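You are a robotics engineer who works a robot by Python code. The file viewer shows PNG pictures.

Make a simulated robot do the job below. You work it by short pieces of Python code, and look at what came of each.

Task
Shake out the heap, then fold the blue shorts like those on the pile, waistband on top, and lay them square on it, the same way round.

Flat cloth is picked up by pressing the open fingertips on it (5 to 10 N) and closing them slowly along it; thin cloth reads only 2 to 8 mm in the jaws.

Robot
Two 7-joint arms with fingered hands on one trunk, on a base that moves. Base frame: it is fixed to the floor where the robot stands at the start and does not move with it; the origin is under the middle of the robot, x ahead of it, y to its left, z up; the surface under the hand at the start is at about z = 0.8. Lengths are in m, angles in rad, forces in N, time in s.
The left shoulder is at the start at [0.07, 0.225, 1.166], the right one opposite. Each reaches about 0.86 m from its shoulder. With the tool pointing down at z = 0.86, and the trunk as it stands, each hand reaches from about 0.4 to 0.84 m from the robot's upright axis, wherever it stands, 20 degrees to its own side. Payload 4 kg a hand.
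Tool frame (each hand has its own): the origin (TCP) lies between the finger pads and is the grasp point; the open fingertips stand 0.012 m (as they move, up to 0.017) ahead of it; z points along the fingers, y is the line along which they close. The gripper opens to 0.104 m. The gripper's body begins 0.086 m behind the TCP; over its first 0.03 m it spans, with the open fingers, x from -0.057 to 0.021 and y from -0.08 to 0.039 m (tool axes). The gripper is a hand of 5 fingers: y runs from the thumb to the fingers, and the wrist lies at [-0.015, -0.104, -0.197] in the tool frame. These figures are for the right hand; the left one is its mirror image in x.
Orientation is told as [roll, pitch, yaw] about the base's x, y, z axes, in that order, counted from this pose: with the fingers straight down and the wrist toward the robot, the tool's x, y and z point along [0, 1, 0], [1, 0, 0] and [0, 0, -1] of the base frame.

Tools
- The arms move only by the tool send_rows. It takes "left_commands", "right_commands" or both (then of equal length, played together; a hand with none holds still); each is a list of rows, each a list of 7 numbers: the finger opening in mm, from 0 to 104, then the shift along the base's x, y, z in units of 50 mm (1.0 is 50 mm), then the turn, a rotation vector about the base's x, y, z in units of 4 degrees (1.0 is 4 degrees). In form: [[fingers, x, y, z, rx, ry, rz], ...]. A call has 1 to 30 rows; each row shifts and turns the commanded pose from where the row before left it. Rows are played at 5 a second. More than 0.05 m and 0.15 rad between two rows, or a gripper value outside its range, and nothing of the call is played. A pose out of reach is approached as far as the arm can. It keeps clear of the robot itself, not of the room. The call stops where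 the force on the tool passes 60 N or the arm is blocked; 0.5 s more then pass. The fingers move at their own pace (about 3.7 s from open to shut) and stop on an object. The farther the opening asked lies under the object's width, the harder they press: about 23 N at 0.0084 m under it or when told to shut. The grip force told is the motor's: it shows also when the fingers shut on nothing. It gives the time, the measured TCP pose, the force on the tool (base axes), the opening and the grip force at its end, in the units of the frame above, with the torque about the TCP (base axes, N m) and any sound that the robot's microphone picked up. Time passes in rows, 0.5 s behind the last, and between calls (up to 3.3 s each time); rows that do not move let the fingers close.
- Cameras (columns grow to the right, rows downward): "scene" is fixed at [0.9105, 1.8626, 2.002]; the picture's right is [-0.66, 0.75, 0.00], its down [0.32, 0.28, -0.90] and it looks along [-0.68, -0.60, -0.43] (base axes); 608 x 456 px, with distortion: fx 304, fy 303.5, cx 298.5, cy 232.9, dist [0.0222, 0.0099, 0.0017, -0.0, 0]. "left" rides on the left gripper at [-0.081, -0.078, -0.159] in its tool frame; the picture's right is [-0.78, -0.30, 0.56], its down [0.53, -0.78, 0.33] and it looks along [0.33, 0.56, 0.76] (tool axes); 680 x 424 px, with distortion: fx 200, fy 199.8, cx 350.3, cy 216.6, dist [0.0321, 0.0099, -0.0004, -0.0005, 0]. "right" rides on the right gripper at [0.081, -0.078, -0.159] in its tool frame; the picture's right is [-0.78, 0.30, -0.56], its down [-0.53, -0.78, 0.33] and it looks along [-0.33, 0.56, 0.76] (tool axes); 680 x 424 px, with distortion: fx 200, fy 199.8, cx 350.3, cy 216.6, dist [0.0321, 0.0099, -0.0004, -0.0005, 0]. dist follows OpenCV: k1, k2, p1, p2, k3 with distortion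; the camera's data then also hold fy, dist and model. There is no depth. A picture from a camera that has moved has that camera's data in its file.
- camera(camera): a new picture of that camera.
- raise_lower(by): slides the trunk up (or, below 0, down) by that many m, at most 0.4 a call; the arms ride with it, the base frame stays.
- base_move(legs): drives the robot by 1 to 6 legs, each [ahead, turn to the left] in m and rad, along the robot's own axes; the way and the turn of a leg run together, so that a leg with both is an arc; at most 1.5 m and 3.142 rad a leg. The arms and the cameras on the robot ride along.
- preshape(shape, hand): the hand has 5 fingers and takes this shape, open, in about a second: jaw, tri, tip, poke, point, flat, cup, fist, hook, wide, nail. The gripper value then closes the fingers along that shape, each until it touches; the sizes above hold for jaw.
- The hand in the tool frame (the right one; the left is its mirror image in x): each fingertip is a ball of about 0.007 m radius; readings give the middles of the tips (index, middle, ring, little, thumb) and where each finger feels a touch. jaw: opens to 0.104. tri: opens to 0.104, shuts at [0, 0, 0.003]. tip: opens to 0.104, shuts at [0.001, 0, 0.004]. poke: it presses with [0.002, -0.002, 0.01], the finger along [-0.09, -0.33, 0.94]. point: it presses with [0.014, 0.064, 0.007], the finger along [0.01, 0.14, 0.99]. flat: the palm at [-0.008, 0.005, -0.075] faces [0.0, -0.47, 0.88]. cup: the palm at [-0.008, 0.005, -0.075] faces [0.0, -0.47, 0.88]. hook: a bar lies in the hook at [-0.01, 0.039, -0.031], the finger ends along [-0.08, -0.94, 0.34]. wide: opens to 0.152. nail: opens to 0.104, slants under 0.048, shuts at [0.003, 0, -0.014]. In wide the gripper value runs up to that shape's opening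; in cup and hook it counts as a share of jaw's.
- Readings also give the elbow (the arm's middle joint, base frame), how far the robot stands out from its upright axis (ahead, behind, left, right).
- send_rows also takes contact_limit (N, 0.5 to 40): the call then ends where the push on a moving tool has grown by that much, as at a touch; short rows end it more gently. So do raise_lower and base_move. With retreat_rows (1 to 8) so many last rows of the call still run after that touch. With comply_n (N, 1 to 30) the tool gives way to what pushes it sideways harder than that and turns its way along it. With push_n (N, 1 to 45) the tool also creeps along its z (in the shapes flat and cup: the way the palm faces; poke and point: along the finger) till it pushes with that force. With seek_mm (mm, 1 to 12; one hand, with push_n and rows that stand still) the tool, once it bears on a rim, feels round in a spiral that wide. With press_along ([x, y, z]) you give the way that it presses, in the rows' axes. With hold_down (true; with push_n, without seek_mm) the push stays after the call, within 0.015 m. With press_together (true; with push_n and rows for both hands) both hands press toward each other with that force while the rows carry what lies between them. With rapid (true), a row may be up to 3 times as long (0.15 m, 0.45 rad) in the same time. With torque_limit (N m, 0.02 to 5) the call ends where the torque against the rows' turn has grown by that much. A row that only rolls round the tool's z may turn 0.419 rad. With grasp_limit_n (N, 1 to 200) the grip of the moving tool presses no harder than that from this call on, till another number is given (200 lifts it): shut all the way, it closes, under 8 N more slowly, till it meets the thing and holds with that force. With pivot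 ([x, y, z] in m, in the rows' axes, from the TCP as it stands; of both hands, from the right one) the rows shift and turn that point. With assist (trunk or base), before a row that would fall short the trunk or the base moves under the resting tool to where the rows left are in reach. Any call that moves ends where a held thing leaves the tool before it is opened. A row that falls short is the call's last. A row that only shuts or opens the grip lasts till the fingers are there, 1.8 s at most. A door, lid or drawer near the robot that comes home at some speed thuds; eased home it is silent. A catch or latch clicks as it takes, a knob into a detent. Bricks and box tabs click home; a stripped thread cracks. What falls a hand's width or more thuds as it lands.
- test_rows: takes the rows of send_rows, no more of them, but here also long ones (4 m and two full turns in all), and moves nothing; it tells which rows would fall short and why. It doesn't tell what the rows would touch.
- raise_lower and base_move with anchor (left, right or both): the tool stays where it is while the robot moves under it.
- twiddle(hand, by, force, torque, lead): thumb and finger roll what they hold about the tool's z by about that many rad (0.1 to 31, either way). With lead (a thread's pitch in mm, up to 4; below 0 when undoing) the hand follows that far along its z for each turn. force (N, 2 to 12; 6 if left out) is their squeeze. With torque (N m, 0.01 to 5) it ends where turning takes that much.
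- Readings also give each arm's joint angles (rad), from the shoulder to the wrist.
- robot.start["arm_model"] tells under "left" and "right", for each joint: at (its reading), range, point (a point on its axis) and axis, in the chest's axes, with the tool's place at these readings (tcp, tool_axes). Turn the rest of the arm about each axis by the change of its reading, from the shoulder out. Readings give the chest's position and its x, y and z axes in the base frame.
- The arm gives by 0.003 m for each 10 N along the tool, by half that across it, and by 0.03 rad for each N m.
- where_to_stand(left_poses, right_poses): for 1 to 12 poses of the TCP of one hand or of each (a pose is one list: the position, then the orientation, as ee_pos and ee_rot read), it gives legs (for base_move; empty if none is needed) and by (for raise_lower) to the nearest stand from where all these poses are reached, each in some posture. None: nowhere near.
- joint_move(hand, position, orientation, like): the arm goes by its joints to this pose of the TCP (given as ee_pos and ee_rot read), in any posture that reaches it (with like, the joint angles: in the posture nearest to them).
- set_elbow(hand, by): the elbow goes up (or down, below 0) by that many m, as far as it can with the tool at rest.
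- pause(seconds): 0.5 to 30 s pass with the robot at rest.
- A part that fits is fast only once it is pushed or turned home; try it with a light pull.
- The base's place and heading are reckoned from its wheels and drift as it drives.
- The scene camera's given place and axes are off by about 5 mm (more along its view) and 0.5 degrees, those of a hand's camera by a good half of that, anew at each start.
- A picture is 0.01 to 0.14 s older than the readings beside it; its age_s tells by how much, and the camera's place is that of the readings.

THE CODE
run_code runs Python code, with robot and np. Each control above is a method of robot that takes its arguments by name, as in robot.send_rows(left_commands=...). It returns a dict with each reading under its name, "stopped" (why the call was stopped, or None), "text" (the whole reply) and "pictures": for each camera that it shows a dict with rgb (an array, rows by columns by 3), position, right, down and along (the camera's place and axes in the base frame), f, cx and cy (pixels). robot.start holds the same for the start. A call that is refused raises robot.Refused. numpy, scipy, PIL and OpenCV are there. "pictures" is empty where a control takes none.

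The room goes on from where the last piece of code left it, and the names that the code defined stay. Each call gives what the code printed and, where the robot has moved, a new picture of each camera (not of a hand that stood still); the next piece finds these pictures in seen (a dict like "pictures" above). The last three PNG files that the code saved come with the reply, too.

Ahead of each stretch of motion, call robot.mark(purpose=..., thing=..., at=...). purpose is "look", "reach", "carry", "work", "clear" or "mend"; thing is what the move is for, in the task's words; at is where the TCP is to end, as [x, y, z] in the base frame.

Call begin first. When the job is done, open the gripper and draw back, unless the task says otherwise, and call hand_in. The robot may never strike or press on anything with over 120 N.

Request:
begin()

```text
The code runs in /workdir/runs/start0.
time_s: 0.0
left_ee_pos: [0.4158, 0.4032, 1.0974]
left_ee_rot: [0.0, 0.0, 0.0]
left_wrist_force: [0.0, 0.0, 0.0]
left_torque: [0.0, 0.0, 0.0]
left_opening: 0.1036
left_grasp_force: 0.1
left_shape: jaw
left_fingertips: [[-0.0059, 0.0574, 0.0025], [0.0115, 0.059, 0.0039], [0.0279, 0.06, 0.0003], [0.0431, 0.057, -0.0191], [0.0005, -0.0589, 0.0022]]
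left_joint angles: [0.284, 1.307, 0.372, 2.171, 1.365, -1.709, 0.49]
left_elbow: [0.11, 0.545, 1.096]
right_ee_pos: [0.6258, -0.0104, 1.1159]
right_ee_rot: [0.0, 0.0, 0.002]
right_wrist_force: [0.0, 0.0, 0.0]
right_torque: [0.0, 0.0, 0.0]
right_opening: 0.1036
right_grasp_force: 0.1
right_shape: jaw
right_fingertips: [[0.0066, 0.0583, 0.0028], [-0.0106, 0.0584, 0.0042], [-0.0275, 0.0584, -0.0003], [-0.0436, 0.0567, -0.0194], [-0.0002, -0.0586, 0.0021]]
right_joint angles: [1.691, 0.253, -1.283, 1.403, -2.093, 1.613, -2.077]
right_elbow: [0.391, -0.289, 1.211]
trunk travel left (down, up): [-0.661, 0.279]
robot x, y, heading: [-0.0007, -0.0022, 0.001]
stands out: [0.7, 0.27, 0.62, 0.36]
chest position: [0.0002, 0.0002, 1.1662]
chest axes: [[1.0, 0.0, -0.0002], [0.0, 1.0, -0.0002], [0.0002, 0.0002, 1.0]]
at 0 s; pictures: scene, right, left
```

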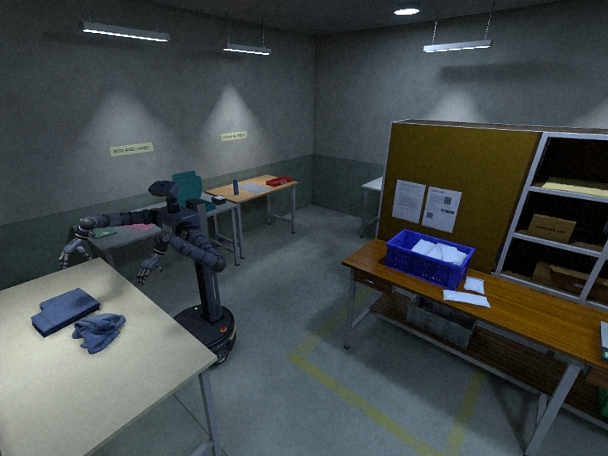

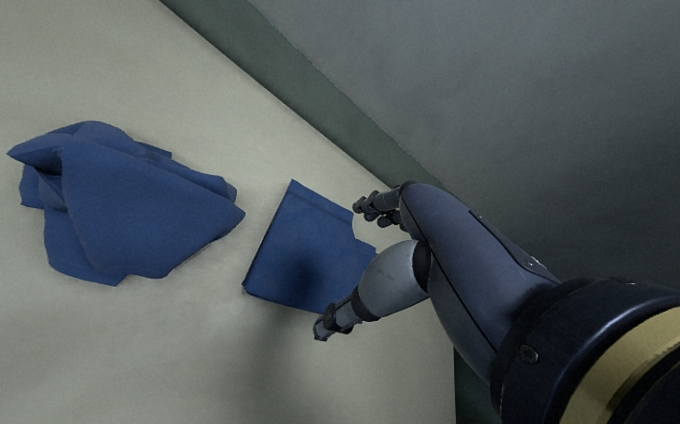

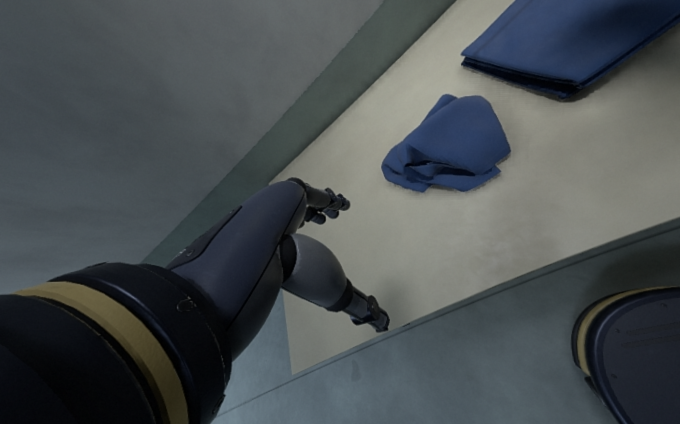

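```python
import cv2, numpy as np, json
from PIL import Image
S=robot.start
print(S.keys())
for k,p in S['pictures'].items():
    print(k,{a:(b if a!='rgb' else b.shape) for a,b in p.items()})
print(S['arm_model'])
def cam(p):
    K=np.array([[p['f'],0,p['cx']],[0,p.get('fy',p['f']),p['cy']],[0,0,1.]])
    R=np.array([p['right'],p['down'],p['along']],float)
    return K,np.array(p.get('dist',[0]*5),float),R,np.array(p['position'],float)
def proj(p,P):
    K,d,R,c=cam(p)
    P=np.asarray(P,float).reshape(-1,3)
    q=(P-c)@R.T
    x=q[:,0]/q[:,2];y=q[:,1]/q[:,2];r2=x*x+y*y
    rad=1+d[0]*r2+d[1]*r2**2+d[4]*r2**3
    xd=x*rad+2*d[2]*x*y+d[3]*(r2+2*x*x);yd=y*rad+d[2]*(r2+2*y*y)+2*d[3]*x*y
    uv=np.c_[K[0,0]*xd+K[0,2],K[1,1]*yd+K[1,2]]
    uv[q[:,2]<=0.01]=-1e4
    return uv
def ray(p,uv):
    K,d,R,c=cam(p)
    n=cv2.undistortPointsIter(np.array(uv,float).reshape(-1,1,2),K,d,None,None,(3,100,1e-9)).reshape(-1,2)
    v=np.c_[n,np.ones(len(n))]@R
    return c,v/np.linalg.norm(v,axis=1)[:,None]
def onz(p,uv,z):
    c,v=ray(p,uv)
    return c+v*((z-c[2])/v[:,2])[:,None]
def tri(obs):
    A=np.zeros((3,3));b=np.zeros(3);L=[]
    for p,uv in obs:
        c,v=ray(p,uv);v=v[0];M=np.eye(3)-np.outer(v,v);A+=M;b+=M@c;L.append((M,c))
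    X=np.linalg.solve(A,b)
    return X,[np.linalg.norm(M@(X-c)) for M,c in L]
def ortho(p,z=0.8,xr=(0.2,1.2),yr=(-0.5,0.9),res=0.0015,gain=1.5,grid=0.1):
    xs=np.arange(xr[1],xr[0],-res);ys=np.arange(yr[1],yr[0],-res)
    X,Y=np.meshgrid(xs,ys,indexing='ij')
    uv=proj(p,np.c_[X.ravel(),Y.ravel(),np.full(X.size,z)]).reshape(X.shape+(2,)).astype(np.float32)
    im=cv2.remap(np.ascontiguousarray(p['rgb']),uv[...,0],uv[...,1],cv2.INTER_CUBIC)
    im=np.clip(255*(im/255.)**(1/gain),0,255).astype(np.uint8)
    if grid:
        ov=im.copy()
        for x in np.arange(np.ceil(xr[0]/grid)*grid,xr[1],grid):
            r=int(round((xr[1]-x)/res));cv2.line(ov,(0,r),(im.shape[1],r),(255,255,0),1);cv2.putText(im,'%.2f'%x,(2,r-2),0,0.4,(255,0,0),1);cv2.putText(ov,'%.2f'%x,(2,r-2),0,0.4,(255,0,0),1)
        for y in np.arange(np.ceil(yr[0]/grid)*grid,yr[1],grid):
            c=int(round((yr[1]-y)/res));cv2.line(ov,(c,0),(c,im.shape[0]),(255,255,0),1);cv2.putText(im,'%.2f'%y,(c+2,12),0,0.4,(255,0,0),1);cv2.putText(ov,'%.2f'%y,(c+2,12),0,0.4,(255,0,0),1)
        im=cv2.addWeighted(im,0.75,ov,0.25,0)
    return im
def save(im,n): Image.fromarray(im).save(n+'.png')
def crop(p,x0,y0,x1,y1,s=4,gain=1.5):
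    im=cv2.resize(np.ascontiguousarray(p['rgb'][y0:y1,x0:x1]),None,fx=s,fy=s,interpolation=cv2.INTER_CUBIC)
    return np.clip(255*(im/255.)**(1/gain),0,255).astype(np.uint8)
P0=S['pictures']
save(ortho(P0['scene'],xr=(0.2,1.4),yr=(-0.6,1.0)),'a');save(ortho(P0['right']),'b');save(ortho(P0['left']),'c')
```

```text
dict_keys(['stopped', 'text', 'time_s', 'left_ee_pos', 'left_ee_rot', 'left_wrist_force', 'left_torque', 'left_opening', 'left_grasp_force', 'left_shape', 'left_fingertips', 'left_joint angles', 'left_elbow', 'right_ee_pos', 'right_ee_rot', 'right_wrist_force', 'right_torque', 'right_opening', 'right_grasp_force', 'right_shape', 'right_fingertips', 'right_joint angles', 'right_elbow', 'trunk travel left (down, up)', 'robot x, y, heading', 'stands out', 'chest position', 'chest axes', 'pictures', 'arm_model'])
scene {'position': array([0.9105, 1.8626, 2.002 ]), 'right': array([-0.6626,  0.749 ,  0.    ]), 'down': array([ 0.3203,  0.2834, -0.9039]), 'along': array([-0.6771, -0.5989, -0.4277]), 'f': 304.0, 'cx': 298.5, 'cy': 232.9, 'fy': 303.5, 'dist': array([ 0.0222,  0.0099,  0.0017, -0.    ,  0.    ]), 'model': 'radial', 'age_s': 0.113, 'rgb': (456, 608, 3)}
right {'position': array([0.5468, 0.0705, 1.2751]), 'right': array([ 0.297 , -0.7771,  0.555 ]), 'down': array([-0.7764, -0.5348, -0.3334]), 'along': array([ 0.5559, -0.3319, -0.7621]), 'f': 200.0, 'cx': 350.3, 'cy': 216.6, 'fy': 199.8, 'dist': array([ 0.0321,  0.0099, -0.0004, -0.0005,  0.    ]), 'model': 'radial', 'age_s': 0.038, 'rgb': (424, 680, 3)}
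left {'position': array([0.3372, 0.322 , 1.2564]), 'right': array([-0.2957, -0.7755, -0.5579]), 'down': array([-0.7769,  0.535 , -0.332 ]), 'along': array([ 0.5559,  0.3352, -0.7606]), 'f': 200.0, 'cx': 350.3, 'cy': 216.6, 'fy': 199.8, 'dist': array([ 0.0321,  0.0099, -0.0004, -0.0005,  0.    ]), 'model': 'radial', 'age_s': 0.047, 'rgb': (424, 680, 3)}
{'left': {'at': [0.28379, 1.30673, 0.3721, 2.17032, 1.36467, -1.7078, 0.49061], 'range': [[-1.15192, 2.96706], [-0.40143, 2.56563], [-2.56563, 2.56563], [0.03491, 2.51327], [-2.86234, 2.86234], [-2.00713, 2.00713], [-3.00197, 3.00197]], 'point': [[0.0698, 0.1548, 0.0001], [0.0698, 0.2248, 0.0001], [0.077, 0.3204, -0.0247], [0.1098, 0.5453, -0.0705], [0.1811, 0.516, -0.0049], [0.3109, 0.4177, 0.1289], [0.344, 0.4177, 0.085]], 'axis': [[0.0, -1.0, -0.0002], [0.96, 0.0, 0.2801], [-0.0731, -0.9654, 0.2503], [0.601, -0.243, -0.7615], [-0.6158, 0.4665, -0.6349], [-0.3758, -0.8822, -0.2837], [-0.6019, -0.0005, 0.7986]], 'slides': [False, False, False, False, False, False, False], 'tcp': [0.4154, 0.4028, -0.0683], 'tool_axes': [[-0.0006, 1.0, 0.0002], [1.0, 0.0006, 0.0001], [0.0001, 0.0002, -1.0]]}, 'right': {'at': [1.6921, 0.25272, -1.28317, 1.40377, -2.09248, 1.61286, -2.07694], 'range': [[-1.15192, 2.96706], [-0.40143, 2.56563], [-2.56563, 2.56563], [0.03491, 2.51327], [-2.86234, 2.86234], [-2.00713, 2.00713], [-3.00197, 3.00197]], 'point': [[0.0698, -0.1552, 0.0001], [0.0698, -0.2252, 0.0], [0.1649, -0.25, 0.0116], [0.391, -0.2891, 0.0449], [0.4451, -0.2105, 0.0786], [0.5211, -0.0262, 0.1473], [0.5541, -0.0261, 0.1033]], 'axis': [[0.0, -1.0, -0.0002], [0.1211, 0.0002, -0.9926], [0.9611, -0.25, 0.1173], [-0.1866, -0.2749, 0.9432], [0.3605, 0.8739, 0.326], [-0.6994, 0.4845, -0.5255], [0.6015, 0.0018, -0.7989]], 'slides': [False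, False, False, False, False, False, False], 'tcp': [0.6254, -0.0109, -0.05], 'tool_axes': [[-0.0014, 1.0, 0.0012], [1.0, 0.0014, -0.0004], [-0.0004, 0.0012, -1.0]]}}
at 0 s; pictures: a.png, b.png, c.png
```

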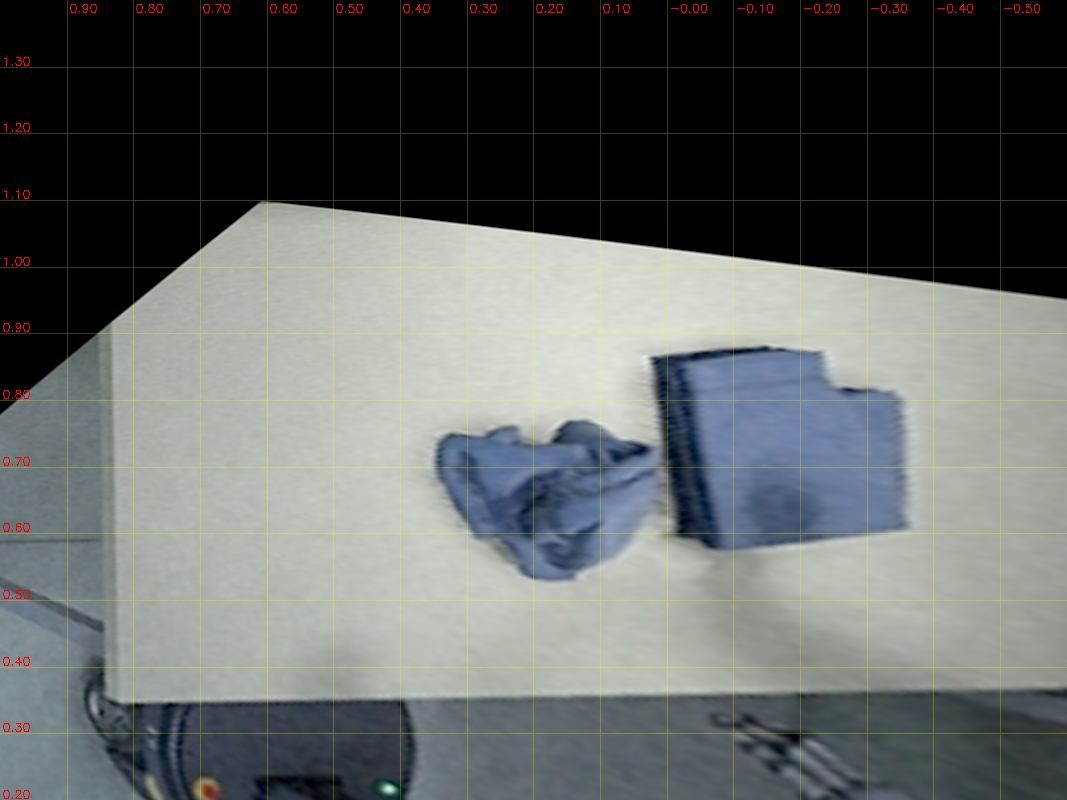

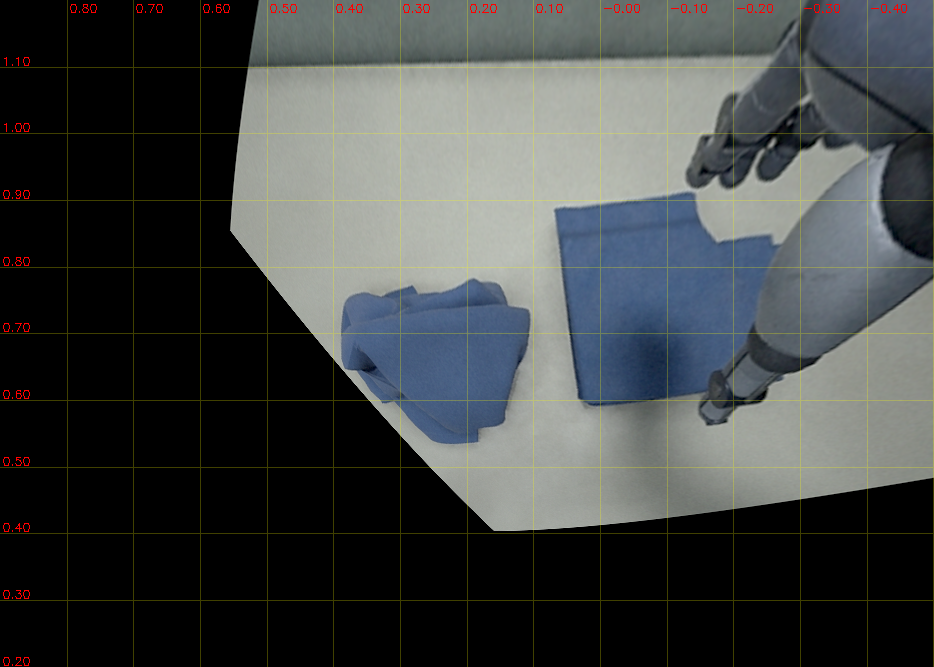

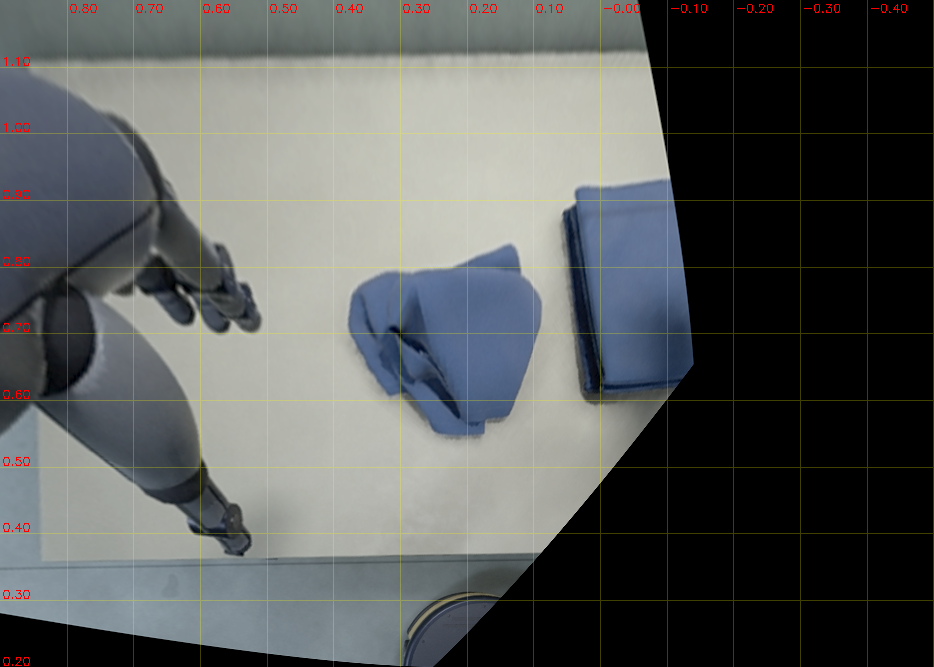

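```python
save(crop(P0['right'],0,100,400,330,3,1.8),'a');save(crop(P0['left'],360,0,680,210,4,1.8),'b');save(crop(P0['scene'],20,275,140,365,10,1.8),'c')
```

```text
at 0 s; pictures: a.png, b.png, c.png
```

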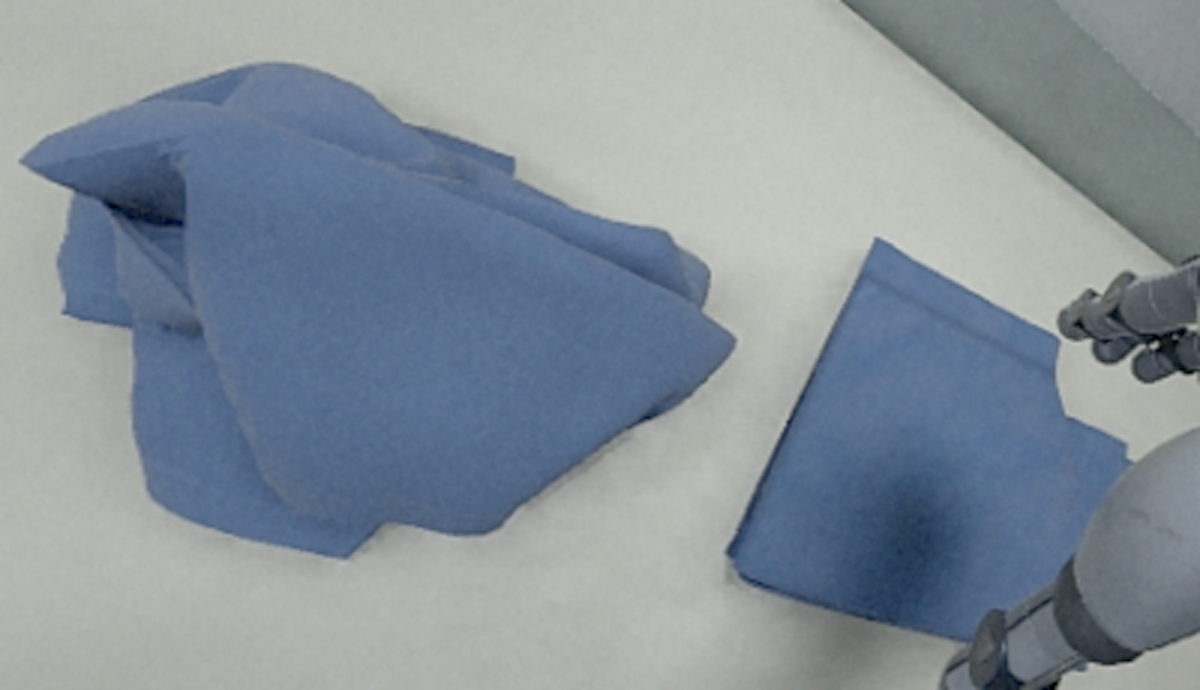

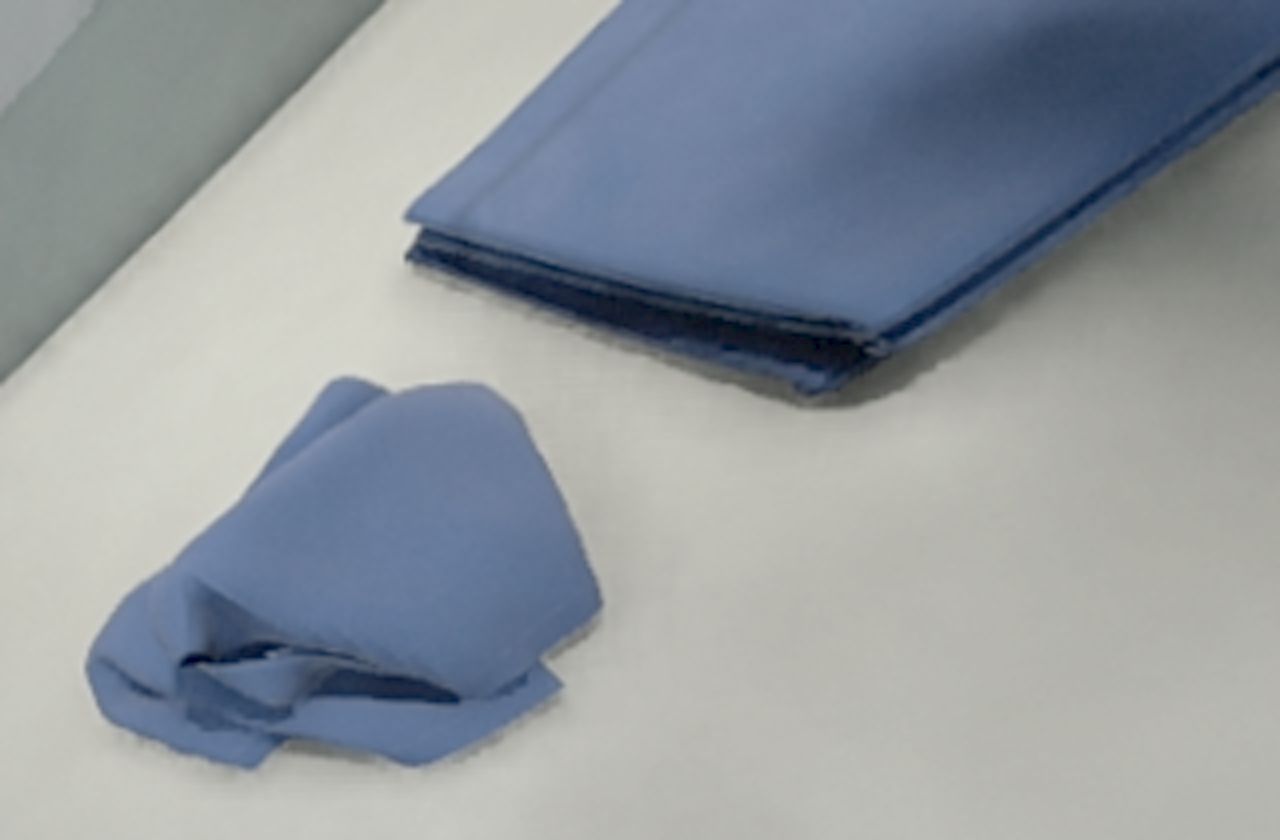

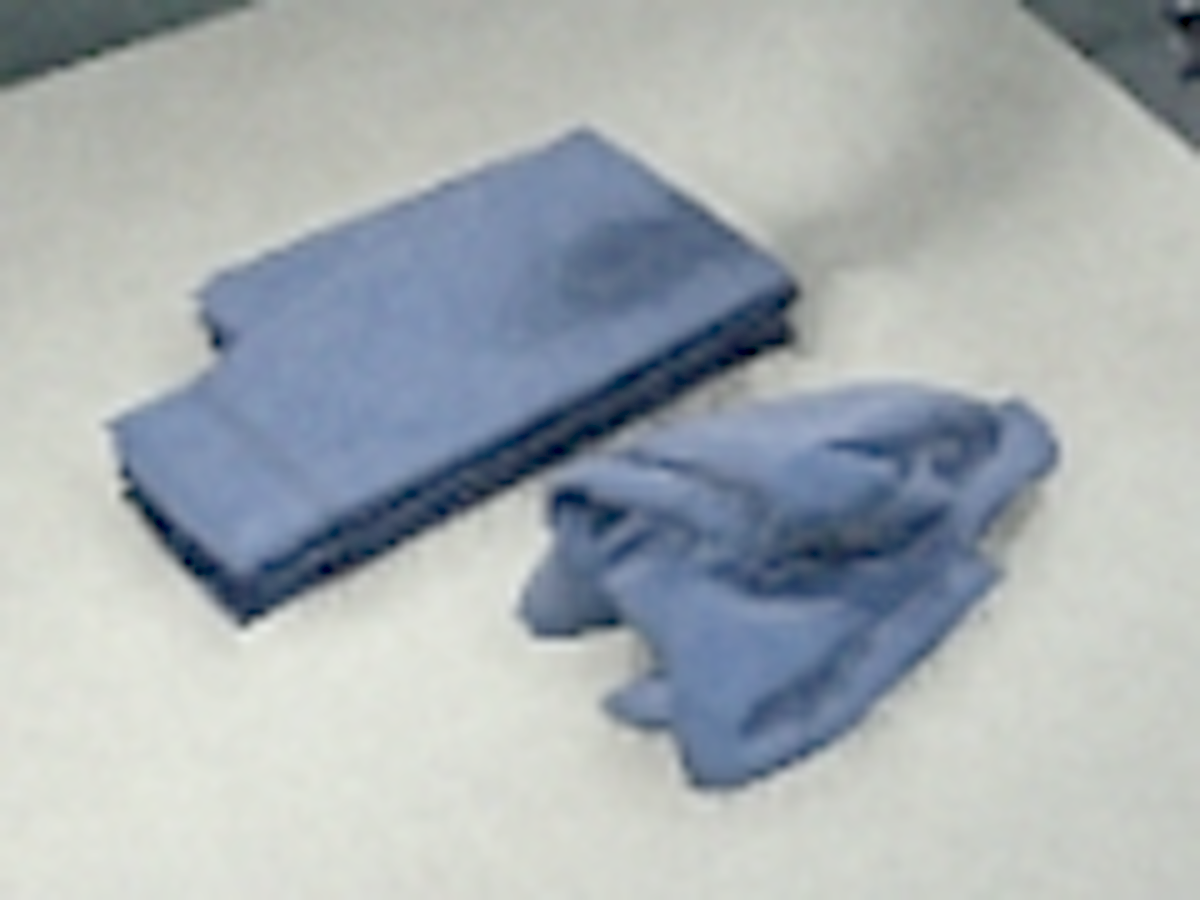

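```python
np.set_printoptions(precision=4,suppress=True,linewidth=150)
R_,L_,S_=P0['right'],P0['left'],P0['scene']
print('FL',tri([(R_,(292.2,179)),(L_,(461.2,54))]),tri([(R_,(292.2,179)),(L_,(461.2,54)),(S_,(44,332))]))
print('NL',tri([(R_,(242.3,284.3)),(L_,(581,86.5))]),tri([(R_,(242.3,284.3)),(L_,(581,86.5)),(S_,(99.5,303.2))]))
print('FR',tri([(R_,(353,213.5)),(S_,(30.5,317))]))
print('hemR',tri([(R_,(375.5,248)),(S_,(39.3,303.8))]))
for z in (0.8,0.82,0.835):
    print(z,onz(S_,[(44,332),(99.5,303.2),(30.5,317),(41.5,310.5),(39.3,303.8),(78,287.2)],z))
    print(onz(R_,[(292.2,179),(242.3,284.3),(353,213.5),(355,238),(375.5,248)],z))
print('heap corner',tri([(R_,(115.5,285.7)),(L_,(500.7,171))]))
print('heap corner2',tri([(R_,(21,204)),(L_,(424,191.5))]))
print('heap tip',tri([(R_,(7,153.5)),(L_,(405.5,166))]))
save(ortho(R_,0.83,(0.5,1.0),(-0.35,0.15),0.0005,1.8,0.05),'a')
save(ortho(S_,0.83,(0.5,1.0),(-0.35,0.15),0.0005,1.8,0.05),'b')
save(ortho(L_,0.83,(0.5,1.0),(-0.15,0.45),0.0005,1.8,0.05),'c')
```

```text
FL (array([0.852 , 0.0669, 0.8483]), [np.float64(0.00020490084620764187), np.float64(0.00020490084620757476)]) (array([0.8531, 0.0656, 0.8509]), [np.float64(0.0026827443028257744), np.float64(0.0031850357603276434), np.float64(0.005741294348955271)])
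NL (array([0.5938, 0.0314, 0.8435]), [np.float64(0.005207359580591326), np.float64(0.005207359580591384)]) (array([0.5914, 0.0335, 0.8571]), [np.float64(0.005401147231996182), np.float64(0.008718792562651278), np.float64(0.006062874346287579)])
FR (array([ 0.8709, -0.1189,  0.8581]), [np.float64(0.005166352282113484), np.float64(0.005166352282113444)])
hemR (array([ 0.8141, -0.2194,  0.8606]), [np.float64(0.004624226770667713), np.float64(0.004624226770667723)])
0.8 [[ 0.8539 -0.0229  0.8   ]
 [ 0.5764 -0.069   0.8   ]
 [ 0.8723 -0.228   0.8   ]
 [ 0.8188 -0.2511  0.8   ]
 [ 0.8117 -0.3379  0.8   ]
 [ 0.6076 -0.3608  0.8   ]]
[[ 0.8867  0.0666  0.8   ]
 [ 0.6031  0.031   0.8   ]
 [ 0.9094 -0.1413  0.8   ]
 [ 0.8372 -0.1762  0.8   ]
 [ 0.8476 -0.2573  0.8   ]]
0.82 [[ 0.8548  0.0084  0.82  ]
 [ 0.5819 -0.0368  0.82  ]
 [ 0.8729 -0.1933  0.82  ]
 [ 0.8203 -0.2159  0.82  ]
 [ 0.8134 -0.3013  0.82  ]
 [ 0.6127 -0.3238  0.82  ]]
[[ 0.8724  0.0668  0.82  ]
 [ 0.6007  0.0327  0.82  ]
 [ 0.8941 -0.1324  0.82  ]
 [ 0.825  -0.1658  0.82  ]
 [ 0.8349 -0.2435  0.82  ]]
0.835 [[ 0.8555  0.032   0.835 ]
 [ 0.5861 -0.0127  0.835 ]
 [ 0.8734 -0.1672  0.835 ]
 [ 0.8214 -0.1895  0.835 ]
 [ 0.8146 -0.2738  0.835 ]
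 [ 0.6164 -0.2961  0.835 ]]
[[ 0.8617  0.0669  0.835 ]
 [ 0.5989  0.0339  0.835 ]
 [ 0.8827 -0.1257  0.835 ]
 [ 0.8158 -0.158   0.835 ]
 [ 0.8254 -0.2331  0.835 ]]
heap corner (array([0.5398, 0.1797, 0.8193]), [np.float64(0.001368415464568583), np.float64(0.0013684154645686487)])
heap corner2 (array([0.5936, 0.3146, 0.822 ]), [np.float64(0.00033881187990207184), np.float64(0.0003388118799019789)])
heap tip (array([0.6264, 0.317 , 0.8993]), [np.float64(0.0007883353304752088), np.float64(0.0007883353304753232)])
at 0 s; pictures: a.png, b.png, c.png
```

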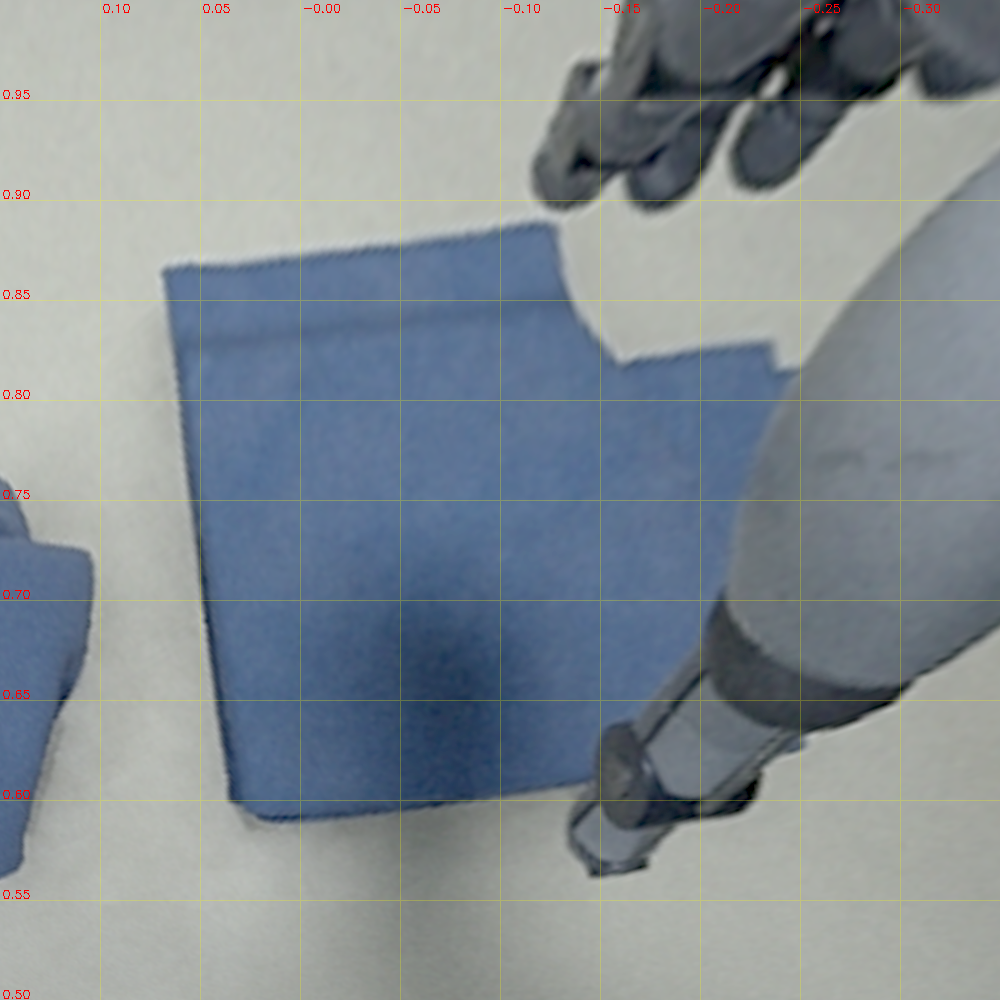

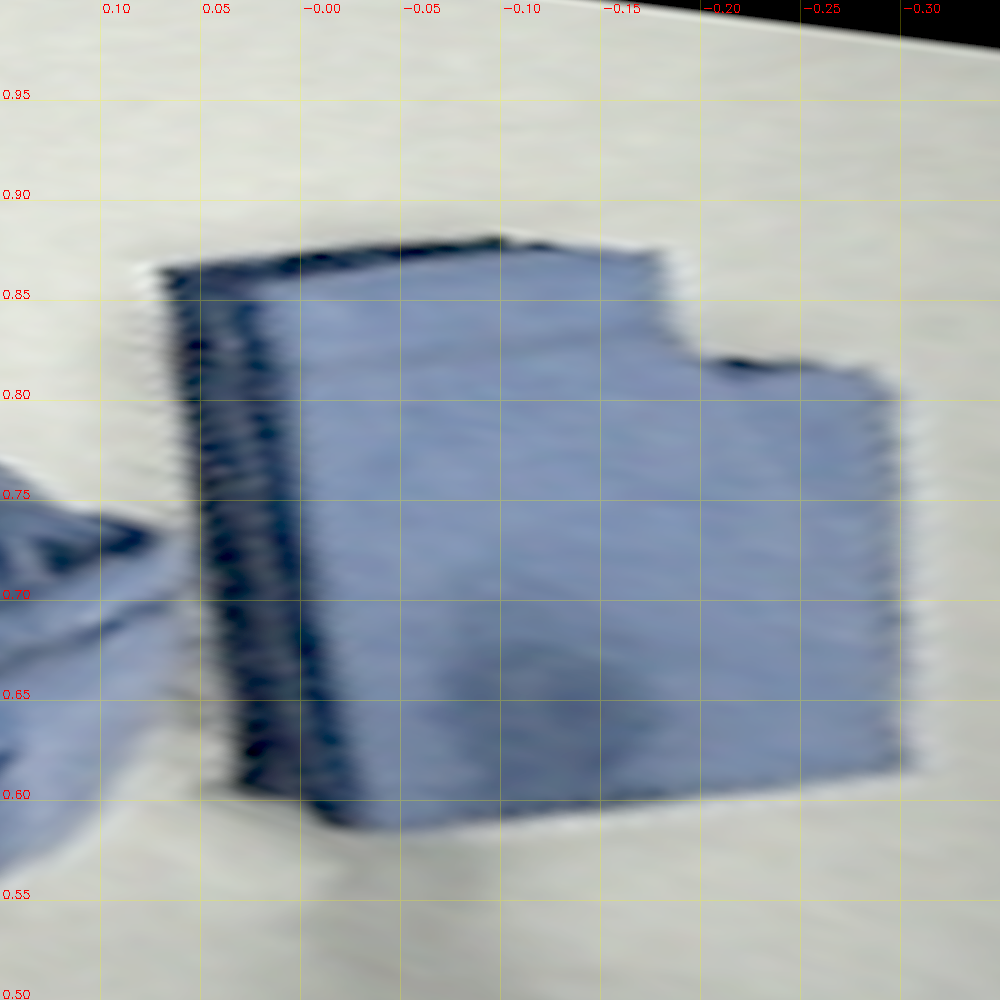

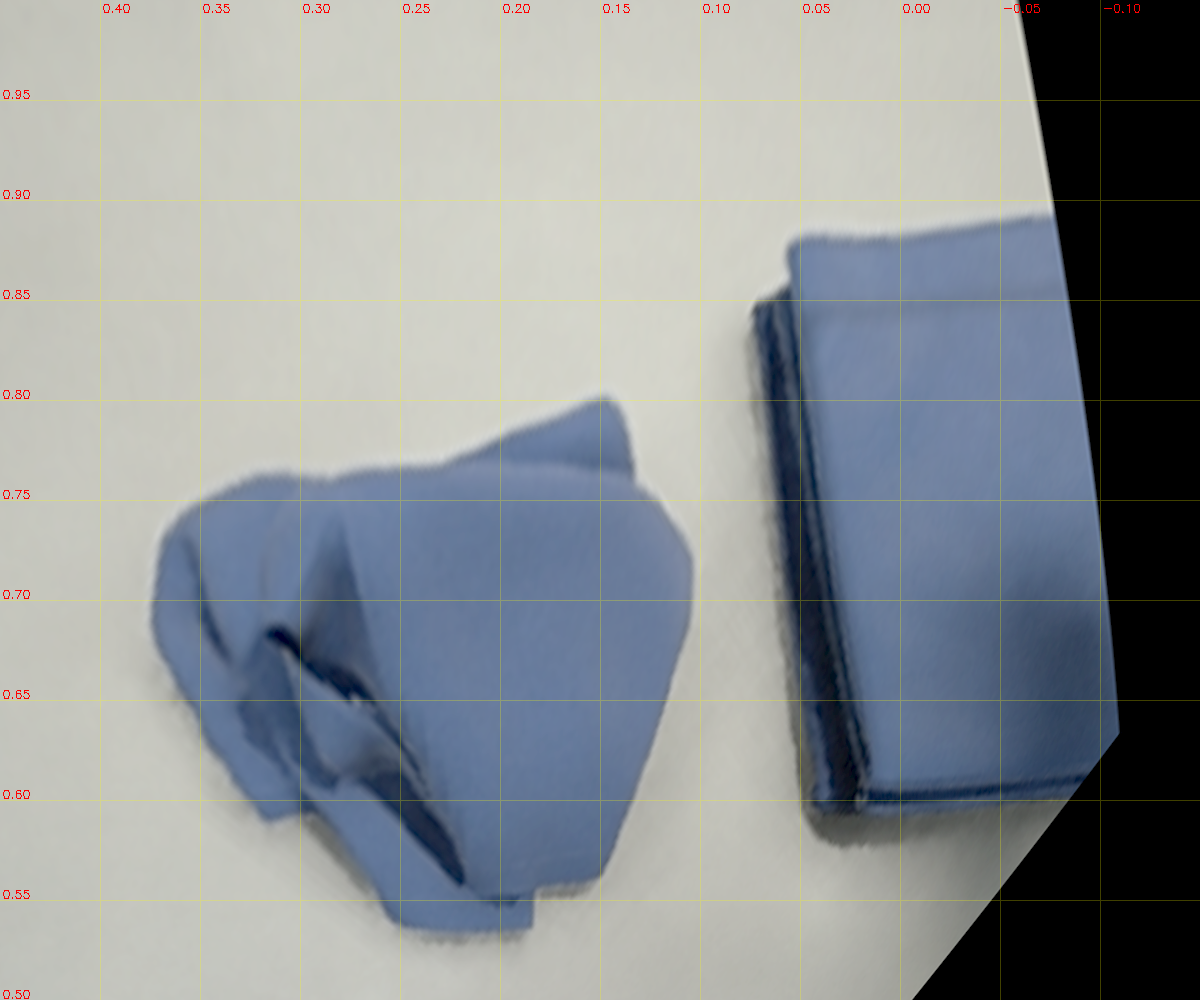

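```python
import time
def shot(name,n=6):
    acc=[]
    for i in range(n):
        p=robot.camera(camera=name)['pictures'][name];acc.append(p['rgb'].astype(np.float32))
    p=dict(p);p['rgb']=np.mean(acc,0);p['sd']=float(np.std(acc,0).mean())
    return p
t=time.time()
A={k:shot(k,10) for k in ('left','right','scene')}
print(time.time()-t,[A[k]['sd'] for k in A])
def enh(p,x0,y0,x1,y1,s=4,lo=10,hi=130):
    im=cv2.resize(np.ascontiguousarray(p['rgb'][y0:y1,x0:x1]).astype(np.float32),None,fx=s,fy=s,interpolation=cv2.INTER_CUBIC)
    return np.clip((im-lo)/(hi-lo)*255,0,255).astype(np.uint8)
save(enh(A['right'],0,110,400,330,4,10,110),'a');save(enh(A['left'],370,0,680,200,5,10,130),'b');save(enh(A['scene'],20,275,140,365,10,10,140),'c')
```

```text
10.127221584320068 [2.522475004196167, 3.631772518157959, 2.3323659896850586]
at 0 s; pictures: a.png, b.png, c.png
```

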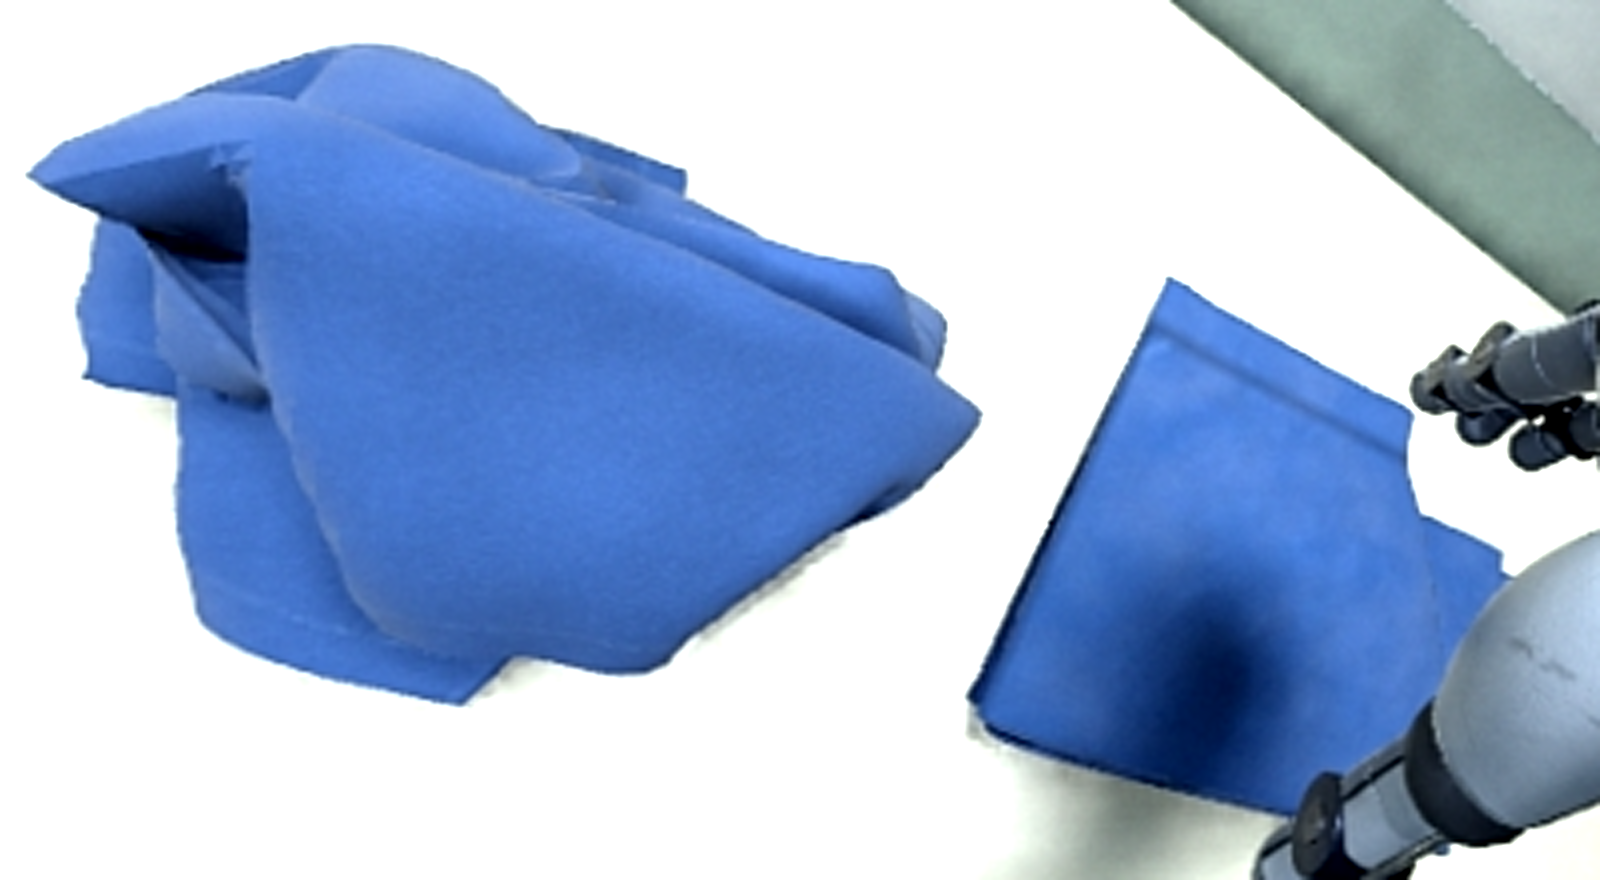

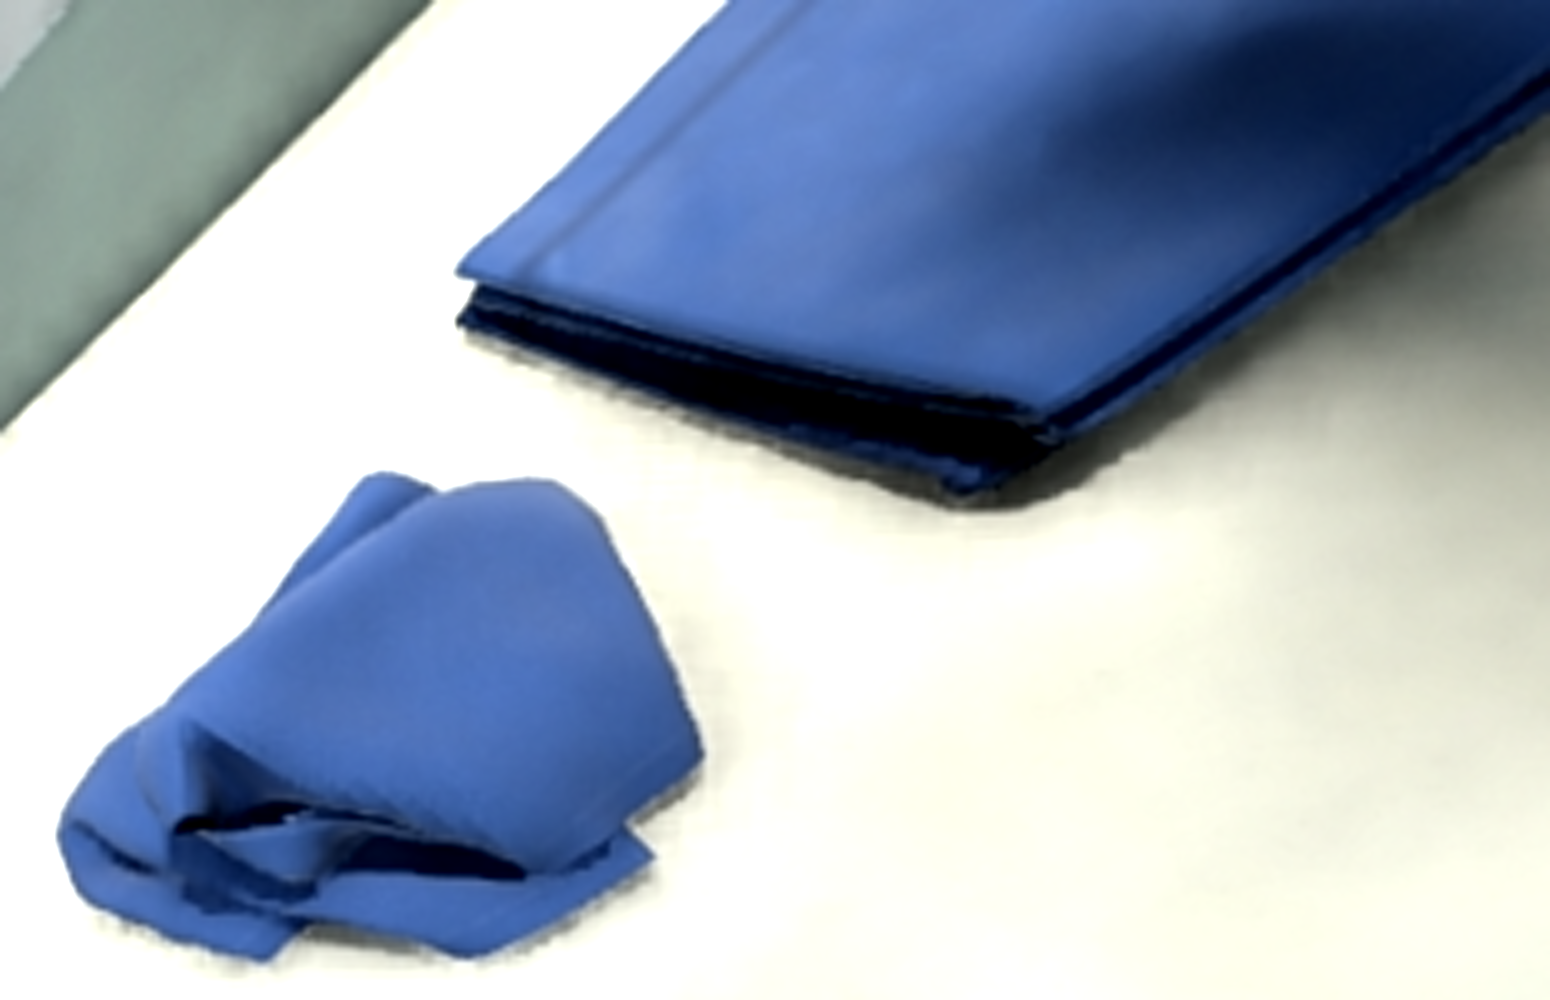

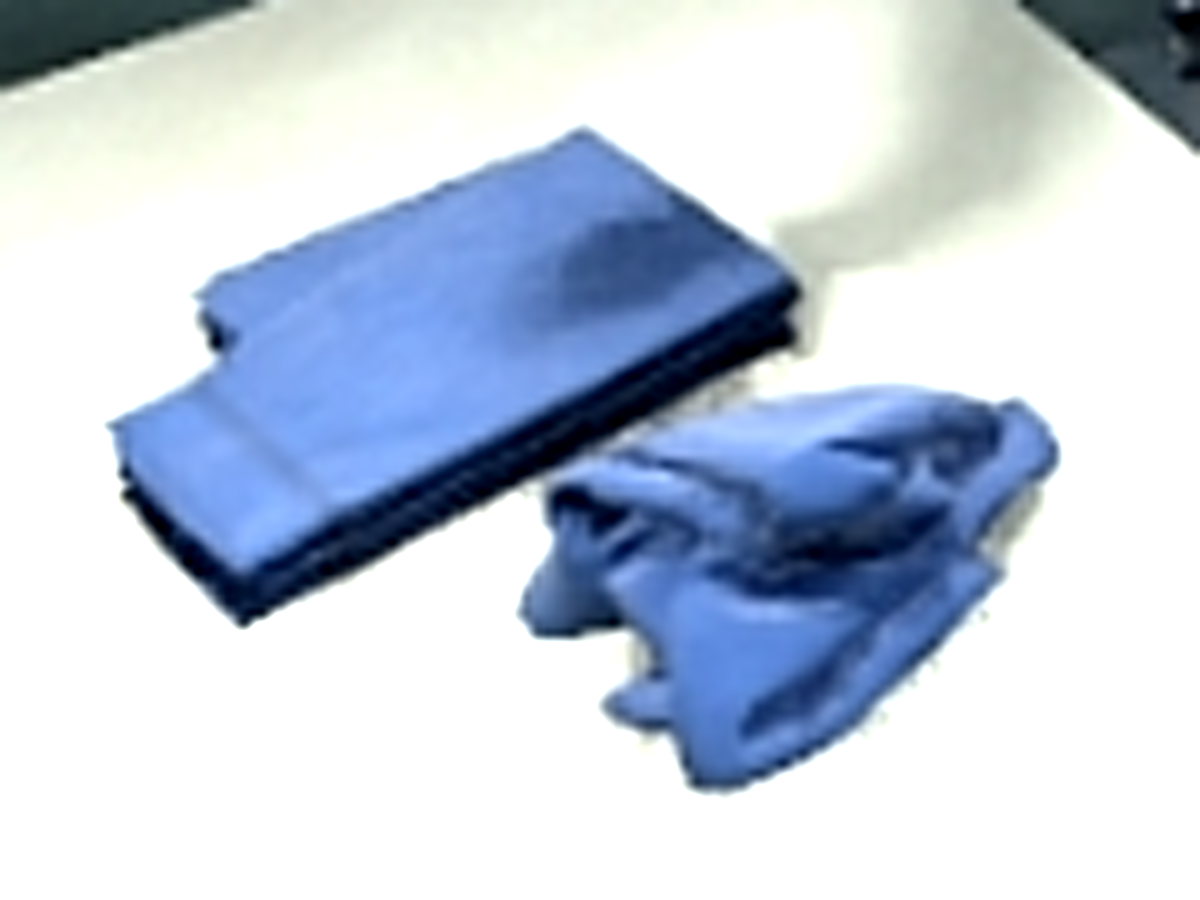

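```python
save(enh(A['scene'],40,160,300,456,4,0,110),'a')
from scipy.spatial.transform import Rotation as Rot
from scipy.optimize import least_squares
AM=S['arm_model']
R0=np.array([[0,1,0],[1,0,0],[0,0,-1.]]).T
def Rtool(rpy): return Rot.from_euler('xyz',rpy).as_matrix()@R0
def fk(h,q):
    m=AM[h];R=np.eye(3);t=np.zeros(3);pts=[]
    for i in range(7):
        a=np.array(m['axis'][i]);a/=np.linalg.norm(a);p=np.array(m['point'][i])
        pts.append(R@p+t)
        Ri=Rot.from_rotvec(a*(q[i]-m['at'][i])).as_matrix()
        t=R@(p-Ri@p)+t;R=R@Ri
    return R@np.array(m['tcp'])+t,R@np.array(m['tool_axes']).T,np.array(pts)
def ik(h,pos,rpy,base=(0,0,0),cz=1.166,q0=None,w=0.01):
    Rb=Rot.from_euler('z',base[2]).as_matrix()
    p=Rb.T@(np.array(pos)-[base[0],base[1],cz]);Rt=Rb.T@Rtool(rpy)
    rg=np.array(AM[h]['range']);q0=np.array(AM[h]['at'] if q0 is None else q0)
    def f(q):
        t,R,_=fk(h,q)
        return np.r_[t-p,0.3*Rot.from_matrix(R@Rt.T).as_rotvec(),w*0.1*(q-q0)]
    r=least_squares(f,np.clip(q0,rg[:,0]+.06,rg[:,1]-.06),bounds=(rg[:,0]+.05,rg[:,1]-.05),max_nfev=60)
    return r.x,np.linalg.norm(r.fun[:6])
for h in ('left','right'):
    P=np.array(AM[h]['point']);print(np.linalg.norm(P[3]-P[1]),np.linalg.norm(P[5]-P[3]))
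print('pile bottom',tri([(A['left'],(370+459/5,320/5)),(A['scene'],(44,336.8))]))
print('far corner',tri([(A['right'],(171.3,153)),(A['scene'],(80.3,345))]))
```

```text
0.3306124770785277 0.31061765886697423
0.3305581038183757 0.3106898453441953
pile bottom (array([0.8615, 0.0617, 0.821 ]), [np.float64(0.005427802729813815), np.float64(0.005427802729813852)])
far corner (array([0.761 , 0.2685, 0.8265]), [np.float64(0.002352922092063118), np.float64(0.0023529220920632393)])
at 0 s; pictures: a.png
```

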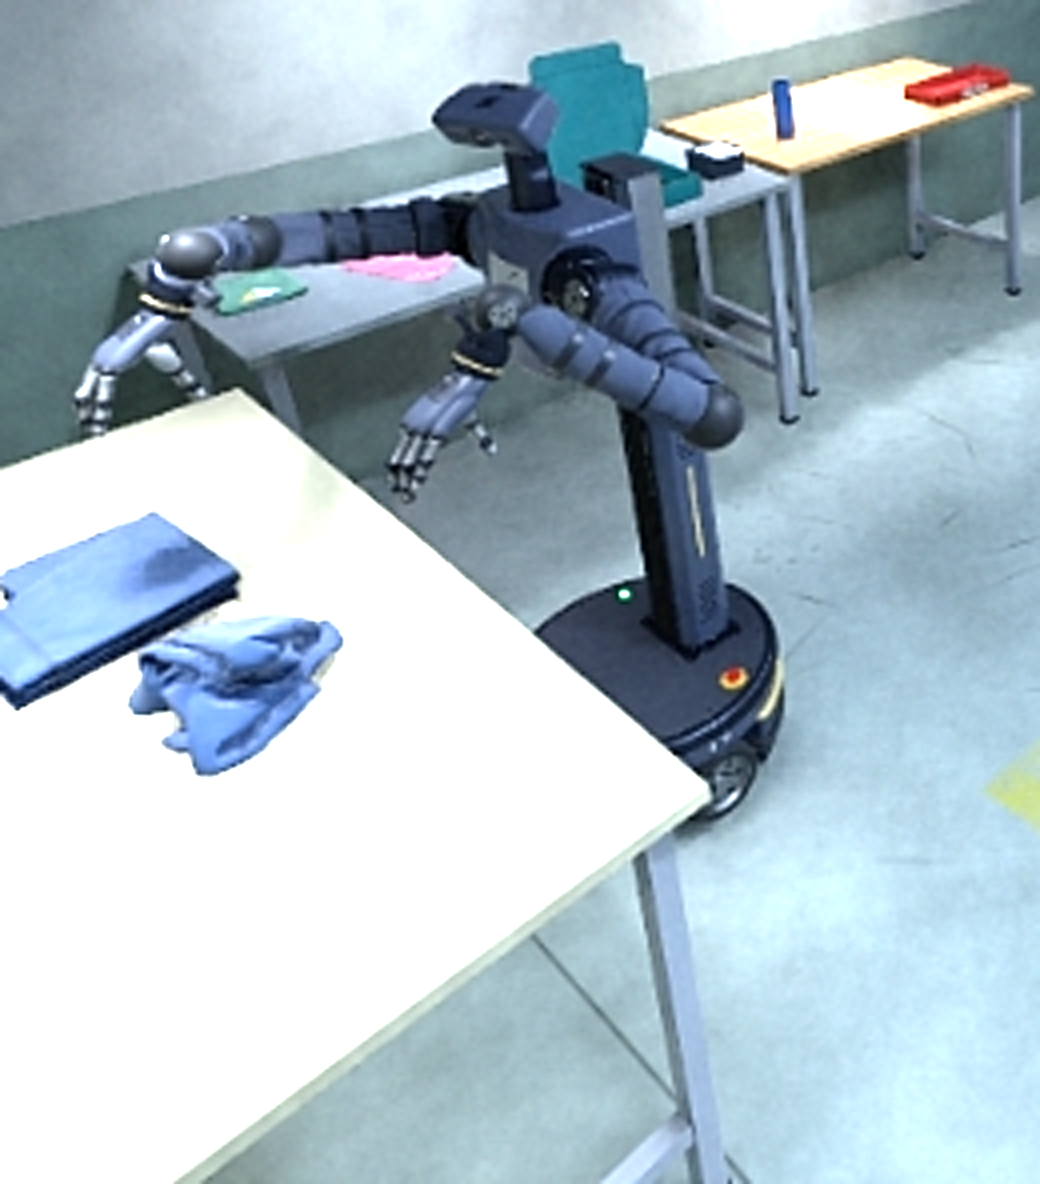

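```python
A2=shot('right',20);A2['rgb']=(A2['rgb']*2+A['right']['rgb'])/3;A['right']=A2
def genh(p,x0,y0,x1,y1,s=4,lo=None,hi=None,ch=2):
    g=p['rgb'][y0:y1,x0:x1].astype(np.float32)
    m=(g[...,2]>g[...,0]*1.3)
    g=g.mean(2)
    if lo is None: lo,hi=np.percentile(g[m],[2,99.5])
    g=cv2.resize(g,None,fx=s,fy=s,interpolation=cv2.INTER_CUBIC)
    return np.clip((g-lo)/(hi-lo)*235,0,255).astype(np.uint8)
save(genh(A['right'],0,110,260,300,6),'a');save(genh(A['right'],110,120,250,220,10),'b');save(genh(A['left'],375,85,520,200,9),'c')
```

```text
at 0 s; pictures: a.png, b.png, c.png
```

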